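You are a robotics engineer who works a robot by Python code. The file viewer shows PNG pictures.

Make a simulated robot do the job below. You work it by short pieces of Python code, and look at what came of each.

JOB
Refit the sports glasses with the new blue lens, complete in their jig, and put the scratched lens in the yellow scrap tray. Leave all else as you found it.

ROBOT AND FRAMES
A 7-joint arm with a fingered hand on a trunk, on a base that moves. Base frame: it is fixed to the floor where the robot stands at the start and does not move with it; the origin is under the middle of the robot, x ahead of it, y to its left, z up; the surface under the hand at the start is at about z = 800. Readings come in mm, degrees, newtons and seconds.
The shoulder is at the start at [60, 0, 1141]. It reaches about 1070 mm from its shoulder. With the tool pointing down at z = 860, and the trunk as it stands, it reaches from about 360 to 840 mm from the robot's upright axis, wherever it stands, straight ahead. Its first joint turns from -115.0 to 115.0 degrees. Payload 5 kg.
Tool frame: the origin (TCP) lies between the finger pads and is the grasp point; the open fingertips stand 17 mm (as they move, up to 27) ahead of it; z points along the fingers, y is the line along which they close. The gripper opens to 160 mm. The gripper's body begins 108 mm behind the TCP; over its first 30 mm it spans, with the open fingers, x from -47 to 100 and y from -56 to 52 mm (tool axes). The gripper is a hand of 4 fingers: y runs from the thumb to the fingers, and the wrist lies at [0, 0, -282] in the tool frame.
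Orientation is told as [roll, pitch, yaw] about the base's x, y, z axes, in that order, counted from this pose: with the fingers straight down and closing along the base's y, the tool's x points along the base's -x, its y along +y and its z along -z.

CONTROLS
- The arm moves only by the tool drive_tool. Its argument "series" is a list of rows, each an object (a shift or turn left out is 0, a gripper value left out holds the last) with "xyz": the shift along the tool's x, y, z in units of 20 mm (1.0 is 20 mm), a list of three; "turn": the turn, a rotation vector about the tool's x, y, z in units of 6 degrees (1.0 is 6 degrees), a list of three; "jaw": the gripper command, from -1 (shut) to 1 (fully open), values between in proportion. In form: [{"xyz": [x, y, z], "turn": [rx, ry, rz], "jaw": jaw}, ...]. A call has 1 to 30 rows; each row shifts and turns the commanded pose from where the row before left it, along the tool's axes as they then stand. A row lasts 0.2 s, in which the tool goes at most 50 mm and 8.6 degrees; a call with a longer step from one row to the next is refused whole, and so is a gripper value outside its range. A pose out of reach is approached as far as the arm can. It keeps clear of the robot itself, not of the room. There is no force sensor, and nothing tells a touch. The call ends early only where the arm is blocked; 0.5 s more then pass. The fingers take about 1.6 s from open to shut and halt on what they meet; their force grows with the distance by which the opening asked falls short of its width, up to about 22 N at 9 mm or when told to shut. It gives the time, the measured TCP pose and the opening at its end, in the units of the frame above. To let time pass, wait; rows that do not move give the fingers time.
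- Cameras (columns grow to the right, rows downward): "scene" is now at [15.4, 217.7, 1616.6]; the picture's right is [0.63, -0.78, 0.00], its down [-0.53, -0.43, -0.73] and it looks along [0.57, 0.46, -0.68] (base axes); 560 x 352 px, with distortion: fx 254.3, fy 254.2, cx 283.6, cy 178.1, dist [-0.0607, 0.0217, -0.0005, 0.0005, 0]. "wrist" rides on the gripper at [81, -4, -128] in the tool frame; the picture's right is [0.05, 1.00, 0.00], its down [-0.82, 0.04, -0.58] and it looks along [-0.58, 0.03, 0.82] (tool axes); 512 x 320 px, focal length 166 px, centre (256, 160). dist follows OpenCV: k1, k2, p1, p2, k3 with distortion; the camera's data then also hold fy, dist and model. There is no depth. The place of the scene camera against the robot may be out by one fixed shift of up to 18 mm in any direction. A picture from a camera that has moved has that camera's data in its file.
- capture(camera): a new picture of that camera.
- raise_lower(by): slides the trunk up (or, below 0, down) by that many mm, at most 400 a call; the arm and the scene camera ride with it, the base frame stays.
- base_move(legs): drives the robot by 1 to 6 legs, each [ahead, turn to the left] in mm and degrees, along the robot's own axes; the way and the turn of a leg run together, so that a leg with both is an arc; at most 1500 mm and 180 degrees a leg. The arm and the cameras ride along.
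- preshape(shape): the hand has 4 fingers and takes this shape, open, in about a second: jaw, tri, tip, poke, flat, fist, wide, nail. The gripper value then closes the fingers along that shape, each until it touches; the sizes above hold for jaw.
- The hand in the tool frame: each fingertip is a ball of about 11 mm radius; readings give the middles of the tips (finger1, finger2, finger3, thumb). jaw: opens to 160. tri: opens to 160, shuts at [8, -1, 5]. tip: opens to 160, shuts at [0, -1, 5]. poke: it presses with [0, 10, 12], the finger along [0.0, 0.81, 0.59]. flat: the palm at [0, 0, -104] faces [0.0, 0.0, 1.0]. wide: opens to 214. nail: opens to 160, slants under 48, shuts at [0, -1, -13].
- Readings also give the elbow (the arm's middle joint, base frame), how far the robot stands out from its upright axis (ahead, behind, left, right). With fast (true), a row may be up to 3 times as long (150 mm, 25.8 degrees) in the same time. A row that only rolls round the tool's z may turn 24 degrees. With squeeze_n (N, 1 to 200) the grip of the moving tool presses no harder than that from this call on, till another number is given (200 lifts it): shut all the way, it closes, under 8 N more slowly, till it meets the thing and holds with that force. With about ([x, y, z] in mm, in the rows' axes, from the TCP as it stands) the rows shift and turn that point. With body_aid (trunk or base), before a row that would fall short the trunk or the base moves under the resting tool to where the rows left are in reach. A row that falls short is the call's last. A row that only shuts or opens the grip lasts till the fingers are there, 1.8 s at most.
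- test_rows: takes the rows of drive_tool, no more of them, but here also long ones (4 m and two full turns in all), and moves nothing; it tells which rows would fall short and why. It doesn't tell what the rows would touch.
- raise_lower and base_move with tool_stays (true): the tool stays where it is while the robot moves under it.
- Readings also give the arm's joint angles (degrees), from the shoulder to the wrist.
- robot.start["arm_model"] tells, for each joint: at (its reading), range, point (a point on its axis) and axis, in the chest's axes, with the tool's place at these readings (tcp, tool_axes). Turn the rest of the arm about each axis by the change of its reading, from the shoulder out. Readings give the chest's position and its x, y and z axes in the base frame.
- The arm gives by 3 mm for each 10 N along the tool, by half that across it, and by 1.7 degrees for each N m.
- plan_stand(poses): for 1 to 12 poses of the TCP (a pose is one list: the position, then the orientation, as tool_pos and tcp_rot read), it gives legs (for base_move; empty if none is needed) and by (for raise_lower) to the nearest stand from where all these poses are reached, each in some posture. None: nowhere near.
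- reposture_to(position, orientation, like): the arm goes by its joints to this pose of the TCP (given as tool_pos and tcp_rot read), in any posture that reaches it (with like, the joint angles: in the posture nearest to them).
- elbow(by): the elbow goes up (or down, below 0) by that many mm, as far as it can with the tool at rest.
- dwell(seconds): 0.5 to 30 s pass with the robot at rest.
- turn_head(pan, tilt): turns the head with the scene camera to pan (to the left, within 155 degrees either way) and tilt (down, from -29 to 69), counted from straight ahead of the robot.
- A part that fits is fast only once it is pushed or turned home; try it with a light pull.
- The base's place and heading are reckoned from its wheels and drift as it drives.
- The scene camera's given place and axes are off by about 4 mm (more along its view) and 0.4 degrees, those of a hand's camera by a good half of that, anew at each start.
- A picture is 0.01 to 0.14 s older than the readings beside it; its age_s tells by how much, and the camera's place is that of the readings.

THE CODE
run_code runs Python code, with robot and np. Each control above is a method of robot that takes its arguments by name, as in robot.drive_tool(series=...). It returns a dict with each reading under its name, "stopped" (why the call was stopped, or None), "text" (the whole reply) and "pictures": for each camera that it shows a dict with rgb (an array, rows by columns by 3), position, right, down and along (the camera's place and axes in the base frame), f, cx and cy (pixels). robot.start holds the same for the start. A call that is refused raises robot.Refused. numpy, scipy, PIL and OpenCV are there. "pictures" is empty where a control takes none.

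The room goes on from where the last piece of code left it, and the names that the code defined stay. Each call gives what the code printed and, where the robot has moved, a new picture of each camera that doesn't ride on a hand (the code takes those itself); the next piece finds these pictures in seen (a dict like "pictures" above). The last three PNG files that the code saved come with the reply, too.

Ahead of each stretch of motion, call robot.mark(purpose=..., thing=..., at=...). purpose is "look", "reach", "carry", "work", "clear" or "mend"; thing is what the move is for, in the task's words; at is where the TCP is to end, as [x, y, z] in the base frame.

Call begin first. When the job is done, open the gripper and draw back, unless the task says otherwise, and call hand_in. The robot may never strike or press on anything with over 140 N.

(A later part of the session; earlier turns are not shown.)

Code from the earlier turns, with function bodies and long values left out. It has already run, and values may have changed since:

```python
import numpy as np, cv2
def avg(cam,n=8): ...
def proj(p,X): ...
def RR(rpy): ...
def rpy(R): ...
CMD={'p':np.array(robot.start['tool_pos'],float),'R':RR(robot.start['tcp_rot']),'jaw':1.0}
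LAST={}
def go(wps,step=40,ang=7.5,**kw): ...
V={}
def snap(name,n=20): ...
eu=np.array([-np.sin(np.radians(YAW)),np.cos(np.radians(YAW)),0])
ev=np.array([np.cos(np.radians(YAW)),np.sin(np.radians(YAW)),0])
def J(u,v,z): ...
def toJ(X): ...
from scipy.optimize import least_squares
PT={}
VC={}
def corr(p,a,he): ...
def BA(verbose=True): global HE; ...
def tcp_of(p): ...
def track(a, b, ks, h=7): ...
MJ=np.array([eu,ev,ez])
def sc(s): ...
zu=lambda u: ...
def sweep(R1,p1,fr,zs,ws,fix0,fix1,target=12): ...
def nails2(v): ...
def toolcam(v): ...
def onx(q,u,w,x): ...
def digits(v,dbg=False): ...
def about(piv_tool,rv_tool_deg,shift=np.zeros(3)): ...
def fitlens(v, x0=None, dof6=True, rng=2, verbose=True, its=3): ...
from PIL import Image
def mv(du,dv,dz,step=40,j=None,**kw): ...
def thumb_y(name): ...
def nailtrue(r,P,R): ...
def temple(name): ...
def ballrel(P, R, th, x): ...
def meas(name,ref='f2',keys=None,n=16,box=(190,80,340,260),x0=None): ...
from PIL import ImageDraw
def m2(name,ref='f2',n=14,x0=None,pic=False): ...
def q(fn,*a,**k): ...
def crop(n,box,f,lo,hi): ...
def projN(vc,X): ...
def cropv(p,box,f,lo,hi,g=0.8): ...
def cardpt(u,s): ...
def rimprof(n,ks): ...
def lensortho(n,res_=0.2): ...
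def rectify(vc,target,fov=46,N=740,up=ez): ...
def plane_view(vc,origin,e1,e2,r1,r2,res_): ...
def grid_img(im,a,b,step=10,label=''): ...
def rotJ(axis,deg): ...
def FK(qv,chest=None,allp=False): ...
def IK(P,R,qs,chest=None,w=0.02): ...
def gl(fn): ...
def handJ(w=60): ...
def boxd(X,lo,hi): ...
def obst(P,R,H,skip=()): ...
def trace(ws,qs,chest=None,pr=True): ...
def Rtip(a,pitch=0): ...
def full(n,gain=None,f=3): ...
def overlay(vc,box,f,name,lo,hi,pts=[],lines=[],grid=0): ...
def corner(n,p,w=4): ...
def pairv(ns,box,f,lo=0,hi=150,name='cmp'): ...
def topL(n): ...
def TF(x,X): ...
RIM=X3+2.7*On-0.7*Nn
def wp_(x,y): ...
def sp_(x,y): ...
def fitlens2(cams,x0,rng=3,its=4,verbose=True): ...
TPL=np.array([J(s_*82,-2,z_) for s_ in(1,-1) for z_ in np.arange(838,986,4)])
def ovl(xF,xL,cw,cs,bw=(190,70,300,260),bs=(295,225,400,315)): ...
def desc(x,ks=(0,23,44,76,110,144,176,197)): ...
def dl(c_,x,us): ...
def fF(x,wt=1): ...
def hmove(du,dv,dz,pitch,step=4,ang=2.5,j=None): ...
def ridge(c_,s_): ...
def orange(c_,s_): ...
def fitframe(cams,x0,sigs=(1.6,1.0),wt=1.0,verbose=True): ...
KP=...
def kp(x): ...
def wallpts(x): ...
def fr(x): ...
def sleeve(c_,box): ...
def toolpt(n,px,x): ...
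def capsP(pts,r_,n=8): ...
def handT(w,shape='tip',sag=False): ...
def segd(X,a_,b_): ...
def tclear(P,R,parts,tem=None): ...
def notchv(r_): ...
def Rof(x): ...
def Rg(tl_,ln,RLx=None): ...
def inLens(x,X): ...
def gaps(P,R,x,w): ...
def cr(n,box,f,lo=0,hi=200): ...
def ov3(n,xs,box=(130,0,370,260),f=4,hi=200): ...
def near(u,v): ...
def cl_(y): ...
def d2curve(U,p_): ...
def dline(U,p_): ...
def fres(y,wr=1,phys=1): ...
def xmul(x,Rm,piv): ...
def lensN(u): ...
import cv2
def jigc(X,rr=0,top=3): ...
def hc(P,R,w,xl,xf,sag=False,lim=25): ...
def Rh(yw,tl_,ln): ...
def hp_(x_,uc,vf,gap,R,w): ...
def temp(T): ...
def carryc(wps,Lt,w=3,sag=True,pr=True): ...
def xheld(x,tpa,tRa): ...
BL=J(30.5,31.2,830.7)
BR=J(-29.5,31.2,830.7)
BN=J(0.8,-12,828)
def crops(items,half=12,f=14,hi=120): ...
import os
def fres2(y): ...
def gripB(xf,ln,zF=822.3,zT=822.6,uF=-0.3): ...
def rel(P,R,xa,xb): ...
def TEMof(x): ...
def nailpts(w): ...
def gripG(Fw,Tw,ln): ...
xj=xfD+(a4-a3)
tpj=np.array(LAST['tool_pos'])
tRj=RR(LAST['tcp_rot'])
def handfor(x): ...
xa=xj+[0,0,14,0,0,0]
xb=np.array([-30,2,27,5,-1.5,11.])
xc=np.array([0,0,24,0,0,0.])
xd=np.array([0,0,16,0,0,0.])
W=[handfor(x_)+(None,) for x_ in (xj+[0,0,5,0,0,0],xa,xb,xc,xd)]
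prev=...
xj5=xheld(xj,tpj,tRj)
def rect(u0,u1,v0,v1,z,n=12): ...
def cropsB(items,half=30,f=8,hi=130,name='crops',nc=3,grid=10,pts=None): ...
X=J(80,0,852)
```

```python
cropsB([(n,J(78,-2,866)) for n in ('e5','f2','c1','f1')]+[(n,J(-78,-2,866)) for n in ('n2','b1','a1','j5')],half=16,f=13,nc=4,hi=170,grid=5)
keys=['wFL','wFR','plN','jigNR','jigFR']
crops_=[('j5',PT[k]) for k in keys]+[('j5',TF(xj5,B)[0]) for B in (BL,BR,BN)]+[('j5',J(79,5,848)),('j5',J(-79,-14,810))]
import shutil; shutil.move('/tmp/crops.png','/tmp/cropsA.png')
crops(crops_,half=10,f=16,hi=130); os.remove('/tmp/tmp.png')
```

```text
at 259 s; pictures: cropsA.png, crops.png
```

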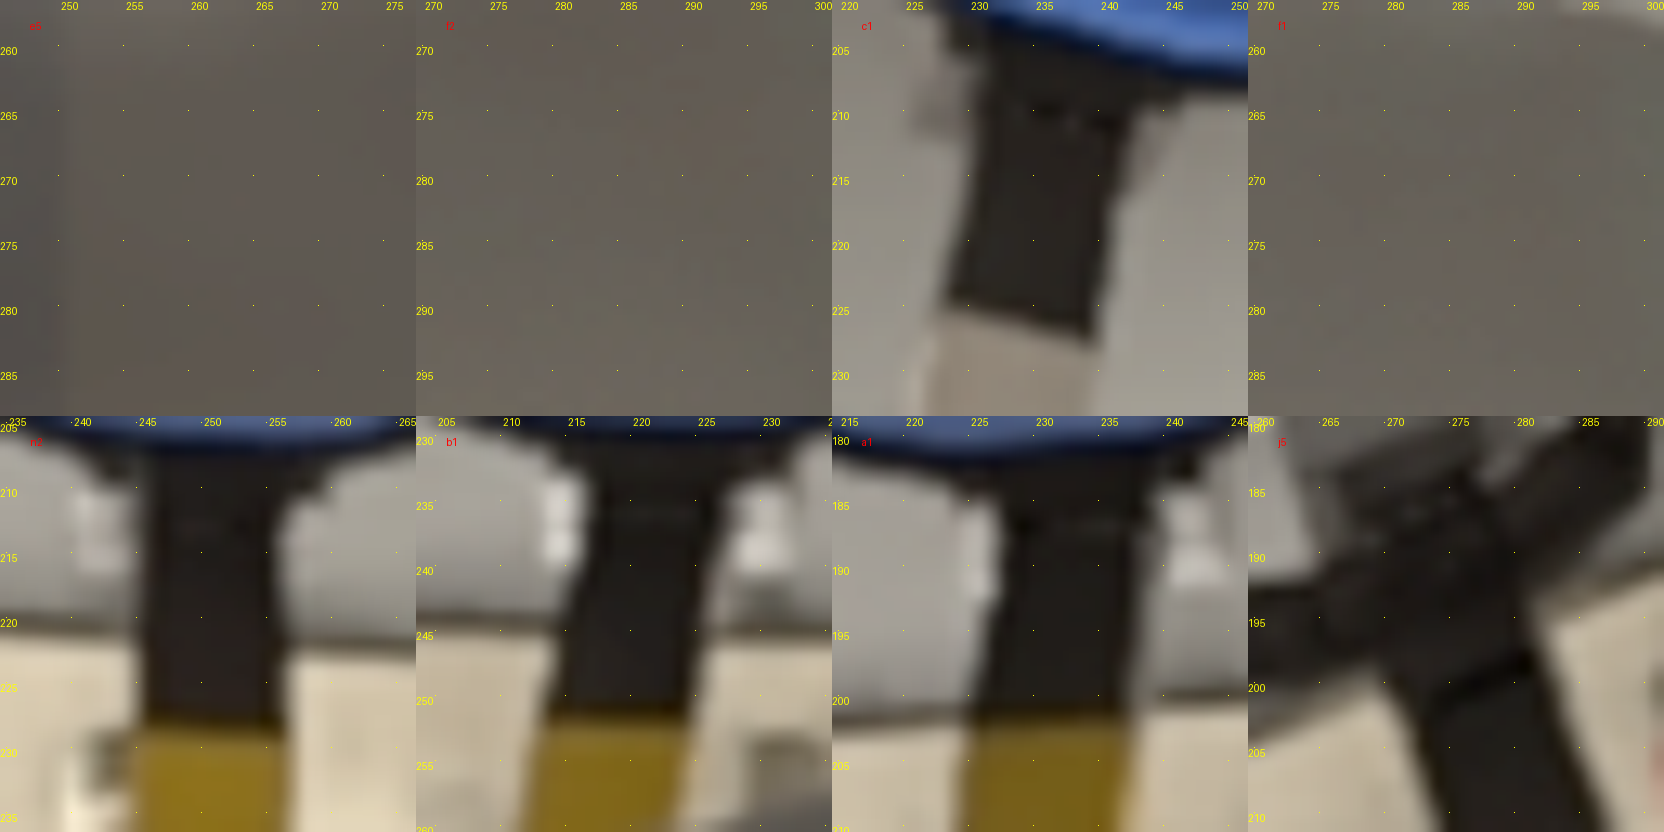

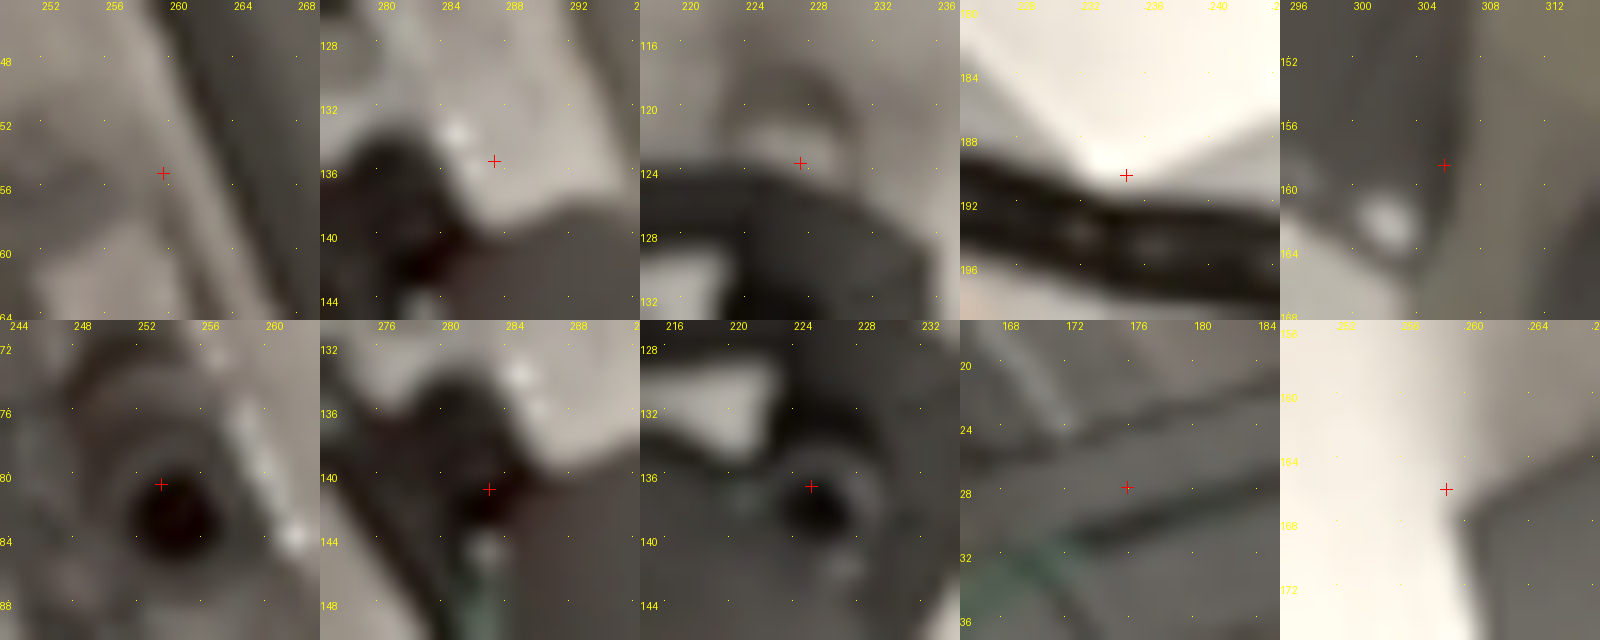

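```python
def tri2(obs,X0):
    s=least_squares(lambda X:np.concatenate([np.array(proj(VC[n],X)).ravel()-p_ for n,p_ in obs]),X0); print(toJ(s.x).round(1),s.fun.round(1)); return s.x
bIF=tri2([('b1',(217.9,99.8)),('c1',(227.7,225.2))],J(78,4,866)); bIN=tri2([('n2',(279.5,54.9)),('c1',(239.6,228))],J(78,-8,866))
def bp(n,p_,z): 
    s=least_squares(lambda y:np.array(proj(VC[n],J(y[0],y[1],z))).ravel()-p_,[0,0]); return J(s.x[0],s.x[1],z)
zb=(bIF[2]+bIN[2])/2
bOF=bp('b1',(217.5,89.4),zb); print(toJ(bOF),toJ(bp('n2',(281.8,41.1),zb)))
tIF=tri2([('b1',(209.9,99.8)),('n2',(316.1,55.4))],J(78,4,880))
for n,a,b in (('n2',(246,213),(255.5,213.3)),('a1',(227,187),(237.5,186.8)),('b1',(216.5,235.8),(226,235.8))): print(n,toJ(bp(n,a,853)).round(1),toJ(bp(n,b,853)).round(1))
print('pocket b4',[toJ(bp('b4',p_,848)).round(1) for p_ in ((208.7,80.5),(227.3,82))], 'n2',toJ(bp('n2',(275.3,36.7),848)).round(1),'b1',[toJ(bp('b1',p_,848)).round(1) for p_ in ((204.3,82.4),(224.6,83.5))])
PT['pRb']=J(-79,-14,810)
def prj(n,X): return np.array(proj(VC[n],X)).ravel()
JO=[(PT['wFL'],prj('j5',PT['wFL'])+[-0.8,2.8]),(PT['pRb'],prj('j5',PT['pRb'])+[0.55,1.6]),(PT['jigNR'],prj('j5',PT['jigNR'])+[-0.9,1.4])]
FO=[(BL,prj('j5',TF(xj5,BL))+[.9,2.25],1),(BR,prj('j5',TF(xj5,BR))+[-.45,1.2],1),(BN,prj('j5',TF(xj5,BN))+[.25,1.5],1),(bIF,(146.8,32.8),.6),(bIN,(119.8,54),.6),(bOF,(130.8,13.3),.6),(tIF,(116.5,30.5),.4)]
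pkO=bp('b1',(224.6,83.5),848); pkv=toJ(pkO)[1]
def jres(z):
    c_=corr(V['j5'],z[:6],HE); x=z[6:]
    r1=np.concatenate([np.array(proj(c_,X)).ravel()-p_ for X,p_ in JO])/0.5
    UL=proj(c_,np.array([J(86,pkv,848),J(80,pkv,848)])); r3=[dline(UL,np.array(p_))/0.5 for p_ in ((165.7,14.5),(172,24))]
    r2=np.concatenate([(np.array(proj(c_,TF(x,X))).ravel()-p_)*w_ for X,p_,w_ in FO])/0.5
    return np.r_[r1,r3,r2,z[:3]/1.2,z[3:6]/0.3,(x-xj5)/np.array([2,2,2,1.2,1.2,1.5])]
s=least_squares(jres,np.r_[np.zeros(6),xj5]); print(s.x.round(1),s.fun.round(1)); x5=s.x[6:]; VC['j5']=corr(V['j5'],s.x[:6],HE)
print(toJ(TF(x5,np.array([KP['hingeL'],KP['hingeR']]))).round(1))
```

```text
[ 79.2   5.7 875.5] [-0.3  0.  -0.4 -0.2]
[ 78.9  -8.1 875.3] [ 0.3 -0.   0.6 -0. ]
[ 85.32711198   5.90473704 875.38421228] [ 84.72836188  -8.46262061 875.38421228]
[ 81.6   4.9 892. ] [-0. -0.  0.  0.]
n2 [-81.1  -7.  853. ] [-80.5   4.2 853. ]
a1 [-79.4  -8.9 853. ] [-80.3   2.8 853. ]
b1 [-80.5  -8.6 853. ] [-80.    2.8 853. ]
pocket b4 [array([ 87.4,  -9. , 848. ]), array([ 87.1,   6.5, 848. ])] n2 [ 87.1  -8.6 848. ] b1 [array([ 86.9,  -9.2, 848. ]), array([ 87.,   6., 848.])]
[ 0.9  1.  -0.5  0.2 -0.1 -0.1  2.2 -0.1 16.3  0.1  0.3 -0.5] [-0.1  0.  -1.7 -0.2  1.4  0.   0.2  0.3 -0.5  1.1 -0.2 -0.2  0.9 -0.7 -0.2  0.4 -0.3  1.1  0.7 -1.4 -0.4 -0.1  0.8  0.9 -0.4  0.6 -0.3 -0.2 -0.5  0.3 -1.1  0.3  0.1 -0.3]
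[[ 84.   -1.3 855. ]
 [-80.   -2.9 854.1]]
at 259 s; pictures: none, as the robot has not moved
```

```python
P5,R5=tcp_of(VC['j5']); print(toJ(P5),toJ(np.array(LAST['tool_pos'])),toJ(CMD['p']))
def hand5(x): return rel(P5,R5,x5,np.array(x,float))
for zz in (10,8,6):
    P_,R_=hand5([0,0,zz,0,0,0]); print(zz,toJ(P_).round(1),toJ(np.array([P_+R_@[0,35.7,6.1],P_+R_@[0,-39.2,4.1]])).round(1).tolist(),{k:(jigc(P_+N@R_.T,0,1),toJ(P_+N[-3:]@R_.T).round().tolist()) for k,N in nailpts(50.5).items()},jigc(P_+R_@[0,35.7,6.1][:] [None] if False else (P_+R_@np.array([0,35.7,6.1]))[None],11,1))
Pn,Rn=hand5([0,0,11,0,0,0]); dR=Rn@R5.T
print(MJ@(Pn-P5))
Pcmd=CMD['p']+(Pn-P5)+MJ.T@[0.4,0,0]
go([(Pcmd+[0,0,3.5],dR@CMD['R'],None),(Pcmd,None,None)],step=2.5)
snap('j6'); VC['j6']=corr(V['j6'],np.zeros(6),HE)
print(toJ(np.array(LAST['tool_pos'])),toJ(tcp_of(VC['j6'])[0]),toJ(Pn))
o=track('j5','j6',['wFL','pRb','jigNR'],4) if False else None
pairv(['j5','j6'],(120,0,200,60),10); shutil.move('/tmp/cmp.png','/tmp/cmpL.png'); pairv(['j5','j6'],(240,40,320,215),6)
```

```text
[-18.34793633   5.40648826 852.41170586] [-17.32830522   4.08654354 854.9       ] [-20.40543983   4.85639408 852.33421245]
10 [-20.3   5.7 846.3] [[-38.6, 36.9, 845.6], [-2.0, -27.7, 836.4]] {'thumb': ({'plate': 9.6}, [[-6.0, -33.0, 820.0], [-2.0, -30.0, 820.0], [2.0, -28.0, 820.0]]), 'f2': ({'fw': 1.5}, [[-45.0, 35.0, 830.0], [-41.0, 37.0, 830.0], [-37.0, 40.0, 830.0]])} {'fw': 6.6}
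8 [-20.3   5.7 844.3] [[-38.6, 36.9, 843.6], [-2.0, -27.7, 834.4]] {'thumb': ({'plate': 7.6}, [[-6.0, -33.0, 818.0], [-2.0, -30.0, 818.0], [2.0, -28.0, 818.0]]), 'f2': ({'fw': 0.0}, [[-45.0, 35.0, 828.0], [-41.0, 37.0, 828.0], [-37.0, 40.0, 828.0]])} {'fw': 4.6}
6 [-20.3   5.7 842.3] [[-38.6, 36.9, 841.6], [-2.0, -27.7, 832.4]] {'thumb': ({'plate': 5.6}, [[-6.0, -33.0, 816.0], [-2.0, -30.0, 816.0], [2.0, -28.0, 816.0]]), 'f2': ({'fw': 0.0}, [[-45.0, 35.0, 826.0], [-41.0, 37.0, 826.0], [-37.0, 40.0, 826.0]])} {'fw': 2.6}
[-1.98248407  0.2941912  -5.09867617]
t 259.8 pos [434.6, 322.7, 848.0] rot [8.7, -6.0, -108.2] w 51.8 stop None | cmd [436.7 322.7 847.2] [   8.4   -6.2 -108.1]
  tips [[30.0, 100.0, 3.0], [0.1, 35.7, 6.1], [-30.1, 95.3, 5.0], [0.3, -39.2, 4.1]] q [-59.9, 36.3, -16.0, 112.0, -12.1, 40.0, 55.6] chest [-0.6, -0.2, 1141.5]
std 3.1579143267118552
j6 cam [442.  418.8 963.9] in tool [  81.    -3.8 -127.1]
[-21.51354874   3.09470851 848.        ] [-22.26574645   2.99466167 846.54643491] [-20.33042039   5.70067946 847.31302969]
at 260 s; pictures: scene, cmpL.png, cmp.png
```

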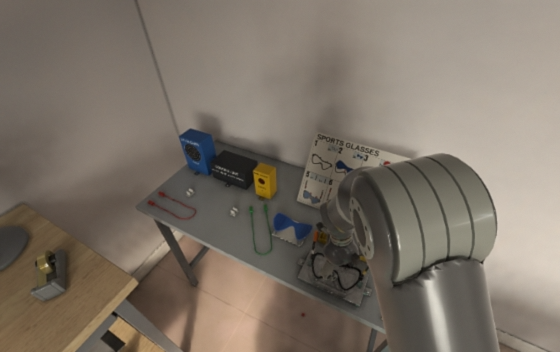

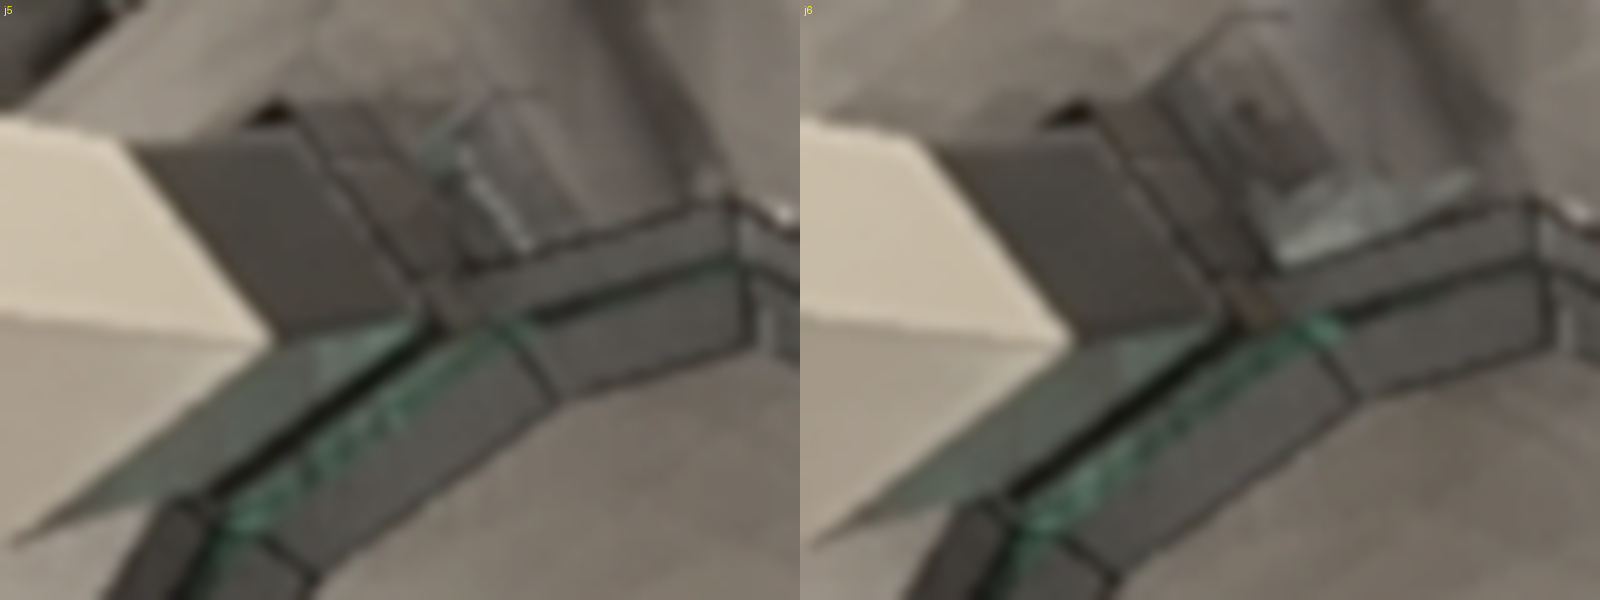

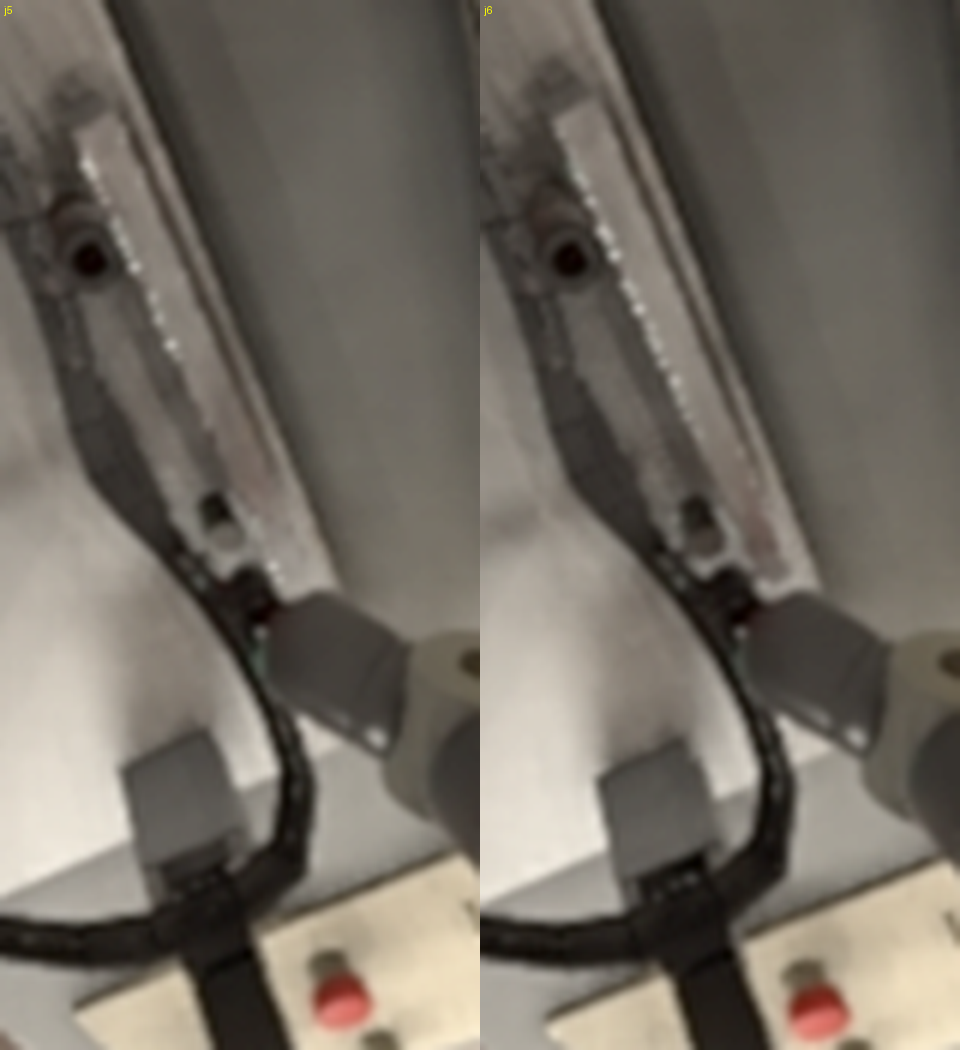

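```python
extra={'k_tray':((345,148.5),827),'k_card':((442,128),800),'k_rackNL':((252,207),802.5),'k_pin':((296,206),821),'k_wall':((252,60),827),'k_lobeP':((157,110),828),'k_postF':((273.5,161),810),'k_scrap':((322,50),815),'k_pilR':((277,128.5),821),'k_scr':((372,90),815)}
for k,(p_,z) in extra.items(): PT[k]=bp('j5',p_,z)
KS=['wFL','pRb']+list(extra)
def frameNow(n):
    o=track('j5',n,KS,4); ks=list(o); X=np.array([PT[k] for k in ks]); U=np.array([o[k] for k in ks])
    s=least_squares(lambda a:np.r_[((proj(corr(V[n],a,HE),X)-U)/0.25).ravel(),a[:3]/2,a[3:]/0.3],np.zeros(6),loss='soft_l1'); VC[n]=corr(V[n],s.x,HE)
    P_,R_=tcp_of(VC[n]); x_=xmul(x5,R_@R5.T,P5); x_[:3]+=MJ@(P_-P5)
    print(ks,(s.fun[:-6]*0.25).round(1)); print('frame',x_.round(1),'hinges',toJ(TF(x_,np.array([KP['hingeL'],KP['hingeR']]))).round(1).tolist(),'act-cmd',(MJ@(P_-CMD['p'])).round(1)); return x_,P_,R_
x6,P6_,R6_=frameNow('j6')
```

```text
['wFL', 'pRb', 'k_tray', 'k_card', 'k_rackNL', 'k_pin', 'k_wall', 'k_lobeP', 'k_postF', 'k_scrap', 'k_pilR', 'k_scr'] [ 0.1  0.1 -0.3 -0.2  0.3  0.1  0.   0.1 -0.  -0.   0.3 -0.1  0.1  0.2 -0.7 -0.   0.  -0.1 -0.1 -0.1  0.3 -0.1 -0.2  0. ]
frame [-0.8 -0.3 10.5 -0.1 -0.  -0. ] hinges [[81.2, -2.3, 848.8], [-82.8, -2.4, 848.8]] act-cmd [ 0.9  0.2 -0.4]
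at 260 s; pictures: none, as the robot has not moved
```

```python
def xseat(lift,pitch,du=0,dv=0):
    x_=xmul(np.zeros(6),rotJ(eu,pitch),J(0,-1.5,840)); x_[:3]+=[du,dv,lift]; return x_
def cmdfor(x_,Pn_,Rn_):
    P_,R_=hand5(x_); return CMD['p']+(P_-Pn_),R_@Rn_.T@CMD['R']
for l_,p_ in ((7.5,-1.5),(5.2,-4)):
    x_=xseat(l_,p_); P_,R_=hand5(x_); print(toJ(P_).round(1),toJ(P_+nailpts(50.5)['f2'][-3:]@R_.T).round(1).tolist(),toJ(TF(x_,np.array([KP['lobeL'],KP['nose'],KP['bossR']]))).round(1).tolist())
Pq,Rq=cmdfor(xseat(7.5,-1.5,-0.2,0),P6_,R6_)
go([(Pq,Rq,None)],step=1.6,ang=1)
snap('j7'); x7,P7_,R7_=frameNow('j7')
pairv(['j6','j7'],(120,0,200,60),10); shutil.move('/tmp/cmp.png','/tmp/cmpL.png'); pairv(['j6','j7'],(240,120,320,225),8)
```

```text
[-20.3   5.8 844. ] [[-44.6, 35.7, 828.9], [-40.7, 37.9, 828.5], [-36.9, 40.2, 828.1]] [[46.0, -55.7, 835.6], [0.8, -11.5, 827.2], [-29.5, 31.7, 830.4]]
[-20.3   5.9 842. ] [[-44.6, 36.4, 828.2], [-40.7, 38.7, 828.0], [-36.9, 41.0, 827.7]] [[46.0, -55.1, 830.9], [0.8, -10.6, 824.5], [-29.5, 32.4, 829.5]]
t 260.4 pos [436.1, 323.3, 844.8] rot [9.7, -5.5, -108.4] w 51.8 stop None | cmd [437.  323.3 844.4] [   9.7   -5.5 -108.2]
  tips [[30.0, 100.0, 3.0], [0.1, 35.7, 6.1], [-30.1, 95.3, 5.0], [0.3, -39.2, 4.1]] q [-60.8, 36.6, -16.6, 112.6, -12.1, 38.3, 57.1] chest [-0.9, -0.0, 1141.5]
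std 3.2178679247482624
j7 cam [442.3 420.4 962.2] in tool [  82.4   -3.2 -128.3]
['wFL', 'pRb', 'k_tray', 'k_card', 'k_rackNL', 'k_pin', 'k_wall', 'k_lobeP', 'k_postF', 'k_scrap', 'k_scr'] [ 0.6 -0.1 -0.1 -0.3  0.2  0.   0.1  0.2 -0.1  0.1  0.2 -0.2  0.2 -0.  -0.2  0.7 -0.1 -0.2 -0.3 -0.  -0.2  0.1]
frame [ 0.1 -0.4  8.6 -1.   0.1 -0. ] hinges [[82.0, -2.5, 847.2], [-82.0, -2.5, 846.8]] act-cmd [ 1.1 -0.4  0.7]
at 260 s; pictures: scene, cmpL.png, cmp.png
```

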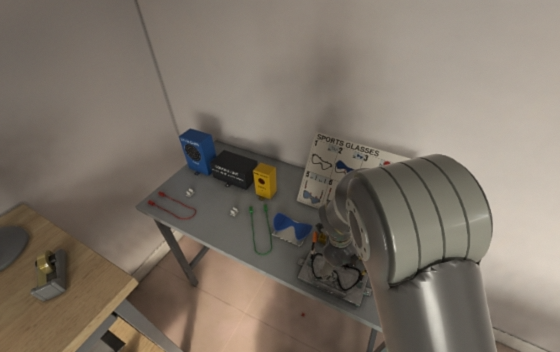

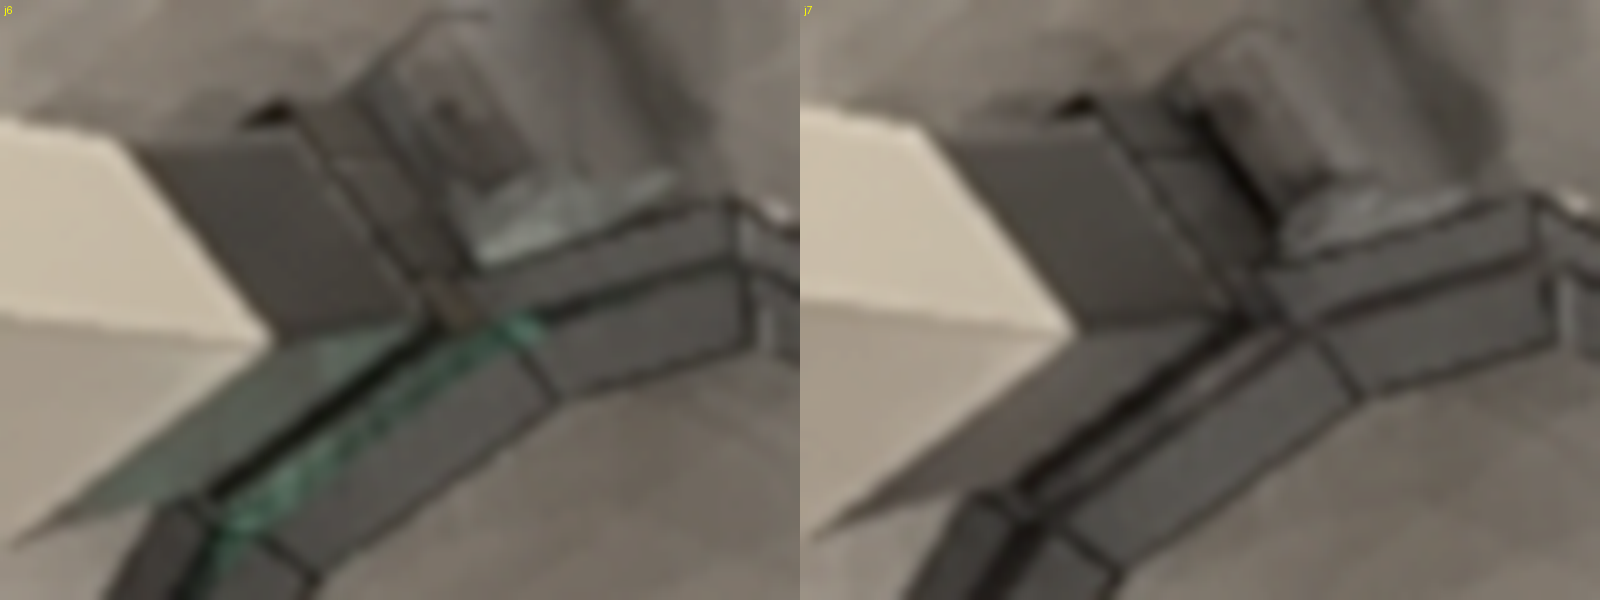

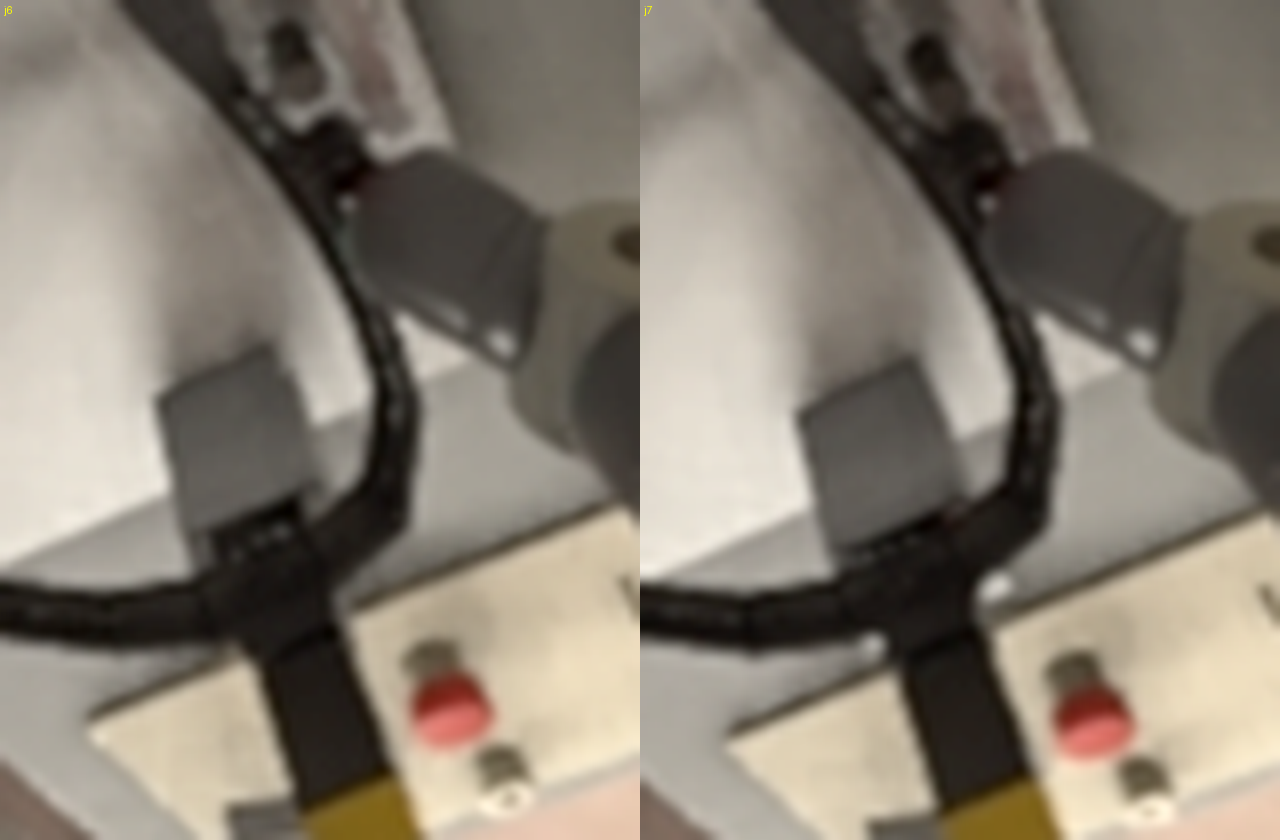

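```python
def pxtrack(a,b,P,h=6,rg=5):
    ga=V[a]['rgb'].astype(np.float32).mean(2); gb=V[b]['rgb'].astype(np.float32).mean(2); out=[]
    for p_ in P:
        s=np.arange(-h,h+.01,.25); s2=np.arange(-h-rg,h+rg+.01,.25)
        ta=cv2.remap(ga,*np.meshgrid((p_[0]+s).astype('float32'),(p_[1]+s).astype('float32')),cv2.INTER_CUBIC); tb=cv2.remap(gb,*np.meshgrid((p_[0]+s2).astype('float32'),(p_[1]+s2).astype('float32')),cv2.INTER_CUBIC)
        m=cv2.matchTemplate(tb,ta,cv2.TM_CCOEFF_NORMED); _,c,_,(x,y)=cv2.minMaxLoc(m); out.append((p_[0]+x*.25-rg,p_[1]+y*.25-rg,c))
    return np.array(out)
def onframe(p_,X0):
    # point of the frame model nearest to X0 that projects to p_ in j5
    s=least_squares(lambda X:np.r_[prj('j5',TF(x5,X))-p_,(X-X0)*0.05],X0); return s.x
FP=[((146.8,32.8),bIF,5),((119.8,54),bIN,5),((130.8,13.3),bOF,5),((116.5,30.5),tIF,5),((193,24),J(75,20,846),6),((220,40),J(58,26,839),5),((254.4,83),BL,4),((277.5,221),J(-79,-8,876),4),((288.5,216),J(-79,5,876),4),((215,183),J(-46,-56,833),7),((290,180),J(-73,19,846),6),((232,130),J(1,-2,825),6),((130,117),J(46,-56,833),7)]
FX=np.array([onframe(p_,X0) for p_,X0,h in FP])
def frameTr(n,x0):
    U=np.vstack([pxtrack('j5',n,[p_],h) for p_,X0,h in FP]); print((U[:,:2]-np.array([p_ for p_,_,_ in FP])).round(1).tolist(),U[:,2].round(2))
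    ok=U[:,2]>0.85
    s=least_squares(lambda y:(proj(VC[n],TF(y,FX[ok]))-U[ok,:2]).ravel(),x0,loss='soft_l1',f_scale=0.3); x_=s.x
    print('frame',x_.round(1),'hinges',toJ(TF(x_,np.array([KP['hingeL'],KP['hingeR']]))).round(1).tolist(),'rms',np.sqrt((s.fun**2).mean()).round(2)); return x_
frameTr('j6',x6); x7b=frameTr('j7',x7)
```

```text
[[0.0, 0.0], [0.2, 0.0], [0.5, 0.2], [0.0, 0.2], [-0.2, 0.0], [0.0, 0.0], [-0.0, 0.0], [0.0, 1.5], [0.0, 0.0], [0.0, 1.0], [0.0, 0.0], [0.2, 0.5], [-0.2, 0.2]] [1.   0.97 0.96 1.   0.98 0.99 0.98 0.96 0.99 0.87 1.   0.96 0.97]
frame [-0.8 -0.4 10.7  0.  -0.  -0. ] hinges [[81.2, -2.3, 848.9], [-82.8, -2.4, 849.0]] rms 0.34
[[0.5, -0.8], [0.8, -1.0], [1.0, -0.8], [0.5, -1.5], [0.0, -0.5], [0.0, -0.5], [-0.0, 0.0], [0.0, 3.8], [0.0, 0.5], [-0.5, 0.0], [0.0, 0.0], [0.5, 0.5], [0.2, -0.8]] [0.99 0.94 0.94 1.   0.9  0.91 0.98 0.91 0.99 0.84 0.99 0.94 0.96]
frame [-0.  -0.4  8.4 -1.  -0.2 -0.1] hinges [[82.0, -2.4, 846.6], [-82.0, -2.6, 847.2]] rms 0.75
at 260 s; pictures: none, as the robot has not moved
```

```python
Pq,Rq=cmdfor(xseat(5.6,-3.5,0,0.1),P7_,R7_)
print(MJ@(Pq-CMD['p']))
go([(Pq,Rq,None)],step=1.6,ang=1.3)
snap('j8'); x8,P8_,R8_=frameNow('j8'); x8b=frameTr('j8',x8)
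pairv(['j7','j8'],(120,0,200,60),10); shutil.move('/tmp/cmp.png','/tmp/cmpL.png'); pairv(['j7','j8'],(240,120,320,225),8)
```

```text
[-0.04132022  0.81843573 -2.75312482]
t 261.0 pos [437.5, 324.4, 843.7] rot [11.9, -4.1, -108.4] w 52.0 stop None | cmd [437.8 323.4 841.7] [  11.9   -4.3 -108.4]
  tips [[30.0, 100.0, 3.0], [0.1, 35.7, 6.1], [-30.1, 95.3, 5.0], [0.3, -39.2, 4.1]] q [-62.9, 36.4, -18.3, 114.4, -12.4, 34.4, 60.4] chest [-1.0, -0.1, 1141.5]
std 2.817252094712189
j8 cam [437.8 419.7 960.2] in tool [  82.    -3.9 -126.2]
['wFL', 'pRb', 'k_tray', 'k_rackNL', 'k_pin', 'k_wall', 'k_postF', 'k_scrap', 'k_scr'] [ 1.1 -0.1 -0.2 -0.1  0.3 -0.1 -0.1  0.2  0.2 -0.2 -0.3  0.2 -0.5 -0.   0.1  0.1 -0.1 -0. ]
frame [-0.5  1.1  4.2 -3.6 -0.2 -0. ] hinges [[81.5, -1.4, 842.8], [-82.5, -1.5, 843.2]] act-cmd [ 0.6 -0.  -0.2]
[[1.8, -5.0], [-2.2, -5.0], [2.8, -5.0], [5.0, -3.0], [0.5, -1.8], [-0.5, -1.5], [-0.8, -1.0], [1.8, 5.0], [1.2, 5.0], [-1.0, 1.2], [0.5, 1.0], [0.0, 0.2], [0.2, -1.8]] [0.72 0.66 0.86 0.65 0.82 0.95 0.97 0.72 0.98 0.88 0.99 0.97 0.95]
frame [-0.7  0.9  3.8 -2.4 -2.  -0.2] hinges [[81.5, -1.2, 839.6], [-82.4, -1.8, 845.2]] rms 1.13
at 261 s; pictures: scene, cmpL.png, cmp.png
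```

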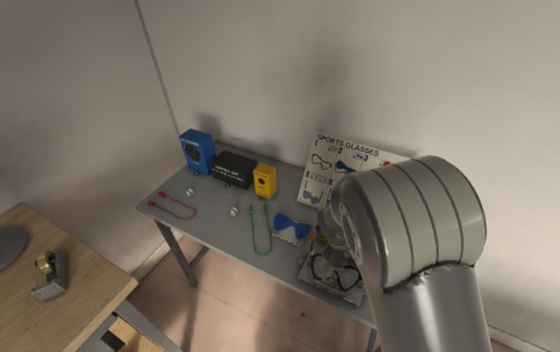

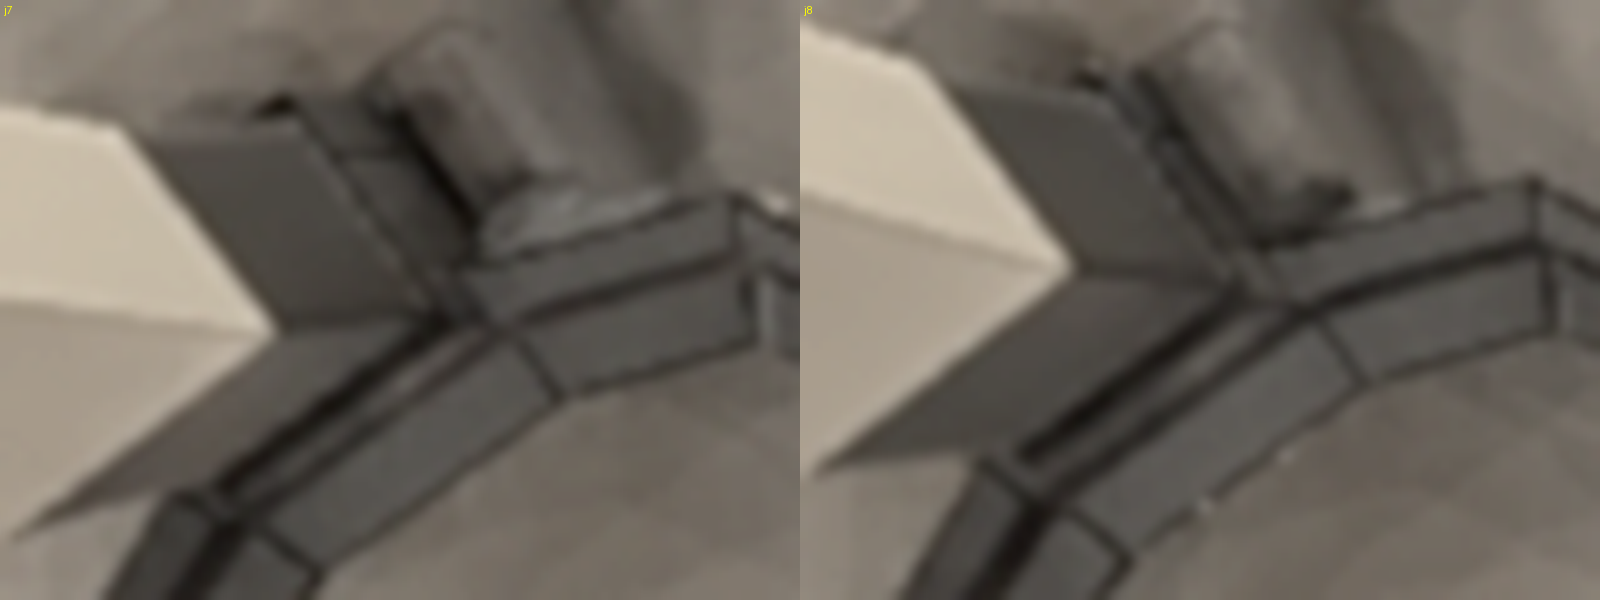

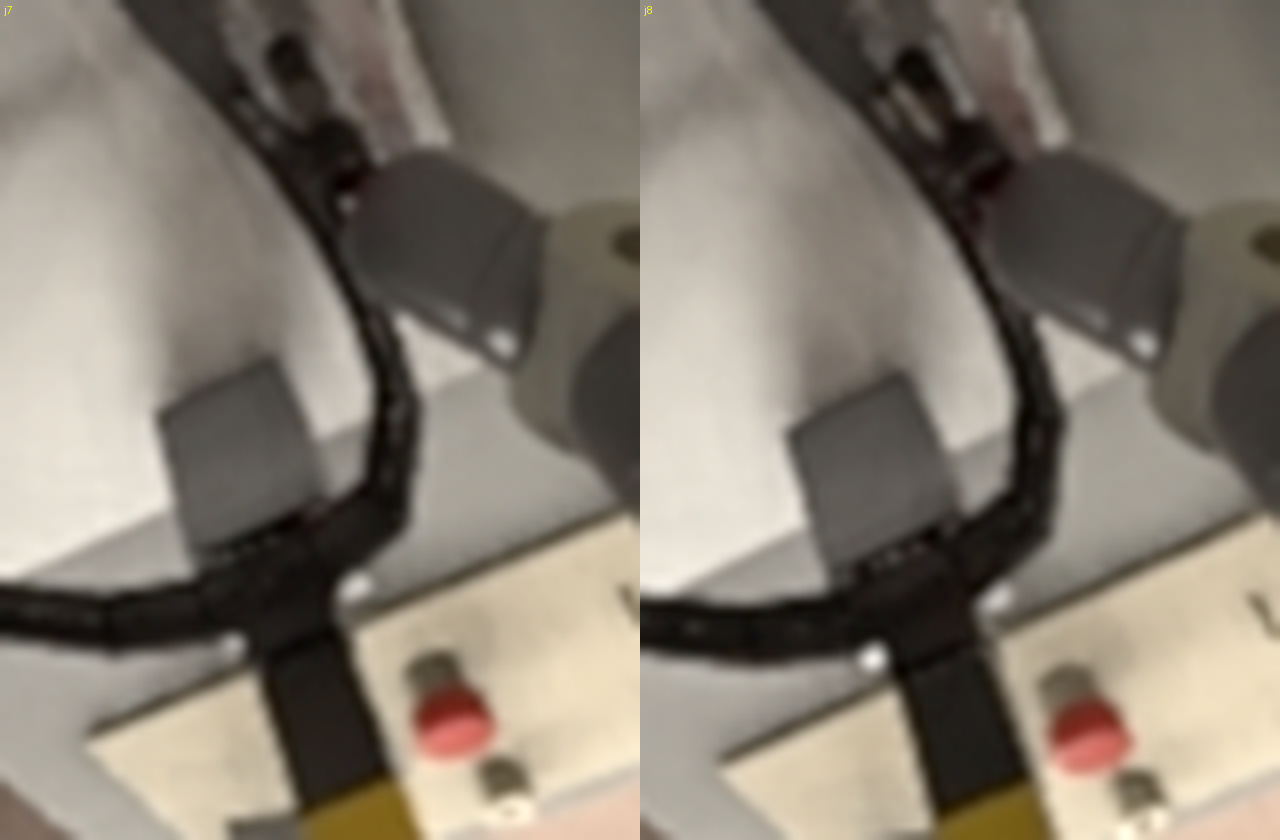

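```python
snap('j8b',60)
VC['j8b']=dict(VC['j8']); VC['j8b']['rgb']=V['j8b']['rgb']
Is=[]
for n in ('j5','j6','j8b','a1','b1','n2'):
    c_=prj(n,J(-80,-2,843)).round().astype(int)
    Is.append(overlay(VC[n],(c_[0]-17,c_[1]-15,c_[0]+17,c_[1]+19),16,'tmp',5,75,[J(-79,-9,838.3),J(-79,5.5,838.3),J(-79,-14,838.3),J(-79,9.5,838.3),J(-92,-14,848),J(-92,9.5,848)],[],grid=5))
w=Is[0].width; I=Image.new('RGB',(w*3,w*2))
for i,a in enumerate(Is): I.paste(a,((i%3)*w,(i//3)*w))
os.remove('/tmp/tmp.png'); I.save('/tmp/crops.png')
```

```text
std 4.350379975566551
j8b cam [437.8 419.7 960.2] in tool [  82.    -3.9 -126.2]
at 261 s; pictures: crops.png
```

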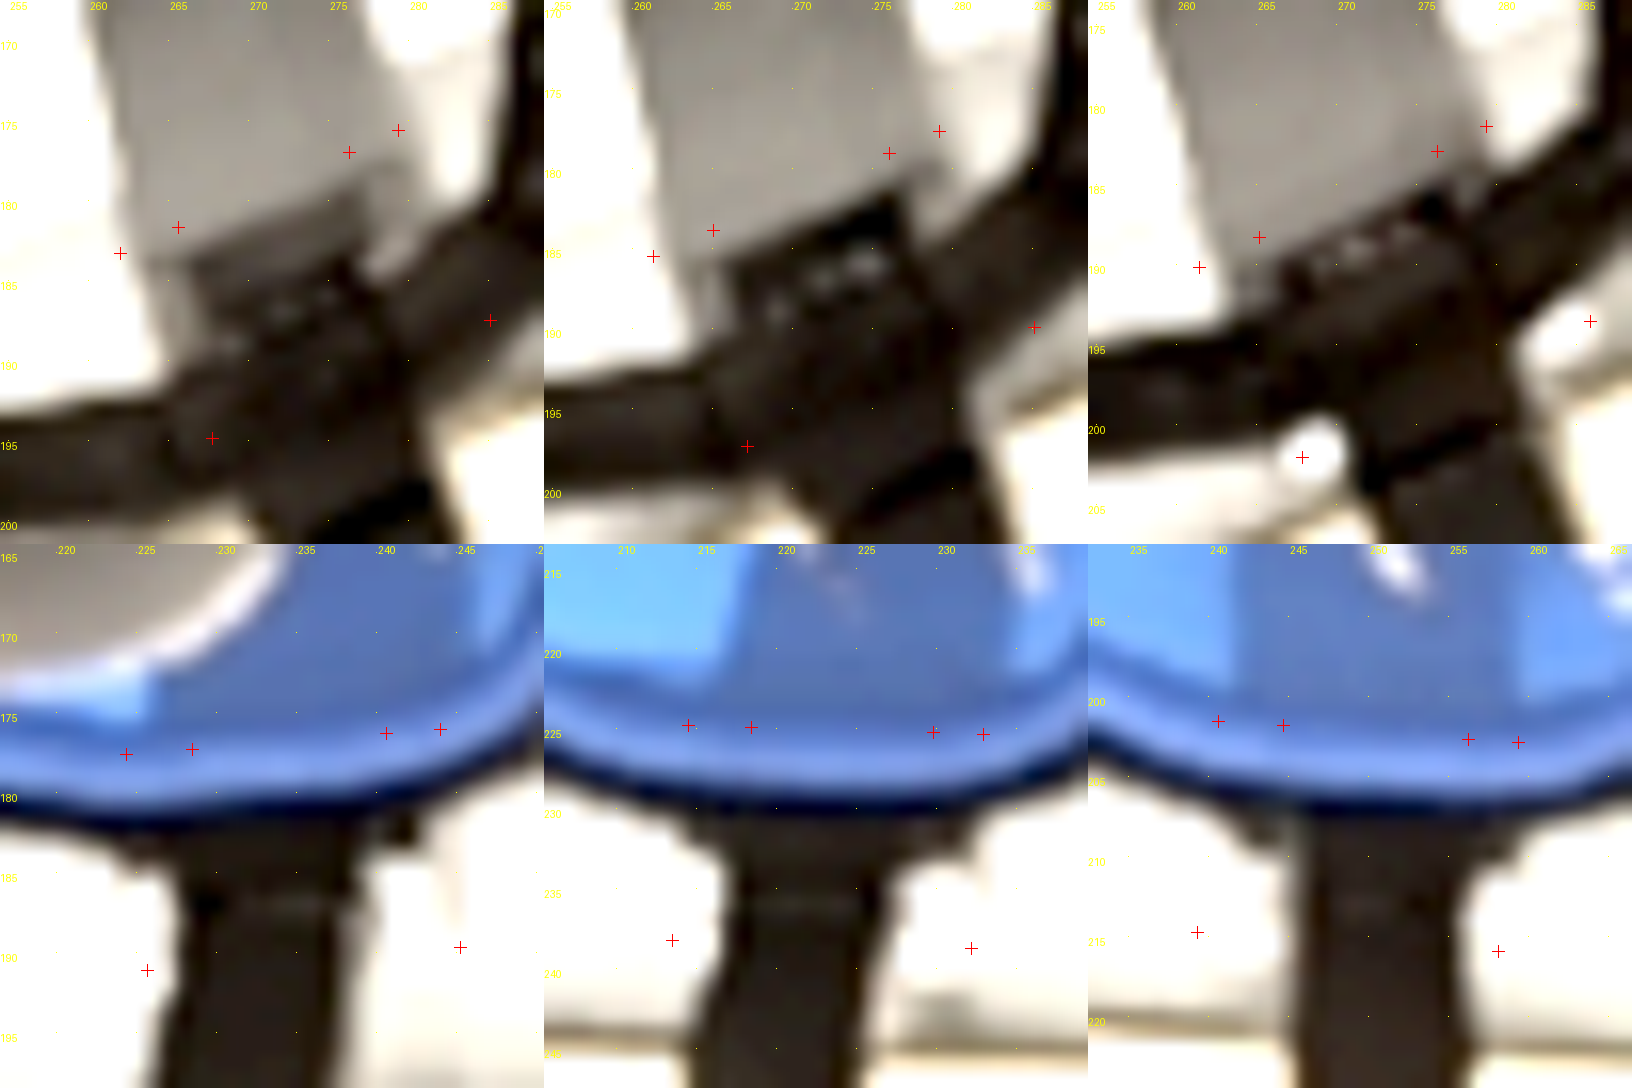

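```python
p1=CMD['p']+MJ.T@[1.6,-0.3,0]
Rr=rotJ(ev,2.0); piv=J(-30,0,838); p2=piv+Rr@(p1-piv)
print(MJ@(p2-p1), (MJ@(Rr@-eu)).round(3))
go([(p1,None,None),(p1,None,None),(p2,Rr@CMD['R'],None)],step=2,ang=1.1)
snap('j9',30); x9,P9_,R9_=frameNow('j9'); x9b=frameTr('j9',x9)
pairv(['j8','j9'],(120,0,200,60),10); shutil.move('/tmp/cmp.png','/tmp/cmpL.png'); pairv(['j8','j9'],(240,120,320,225),8)
```

```text
[-0.13451255 -0.          0.35167676] [-0.999 -0.    -0.035]
t 262.1 pos [437.4, 324.7, 843.9] rot [11.2, -2.8, -108.3] w 52.0 stop None | cmd [437.2 324.8 842. ] [  10.8   -2.6 -108.4]
  tips [[30.0, 100.0, 3.0], [0.1, 35.7, 6.1], [-30.1, 95.3, 5.0], [0.3, -39.2, 4.1]] q [-61.5, 35.6, -17.2, 115.2, -11.1, 32.7, 59.7] chest [-0.8, -0.4, 1141.4]
std 3.454593151773302
j9 cam [438.2 416.4 962.6] in tool [  81.4   -3.6 -125.9]
['wFL', 'pRb', 'k_tray', 'k_rackNL', 'k_pin', 'k_wall', 'k_postF', 'k_scrap', 'k_scr'] [ 0.9 -0.4 -0.1 -0.   0.5  0.1  0.1 -0.1  0.1 -0.  -0.4  0.1 -0.4 -0.1 -0.   0.2 -0.1  0.1]
frame [-0.1  1.1  4.7 -3.9  1.2  0. ] hinges [[81.7, -1.6, 845.3], [-82.3, -1.4, 841.8]] act-cmd [-0.6  0.3 -0.4]
[[4.2, -5.0], [-5.0, -4.5], [5.0, -5.0], [4.2, -1.8], [1.0, -1.8], [-0.2, -1.5], [-0.8, -1.0], [-1.2, 0.5], [-1.5, 1.0], [-1.0, 2.0], [1.0, 1.5], [0.2, 0.2], [1.5, -1.0]] [0.45 0.64 0.78 0.82 0.82 0.92 0.97 0.7  0.98 0.87 0.99 0.96 0.91]
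frame [-0.3  1.   4.1 -2.7 -1.7  0. ] hinges [[81.9, -1.4, 840.3], [-82.0, -1.5, 845.2]] rms 0.77
at 262 s; pictures: scene, cmpL.png, cmp.png
```

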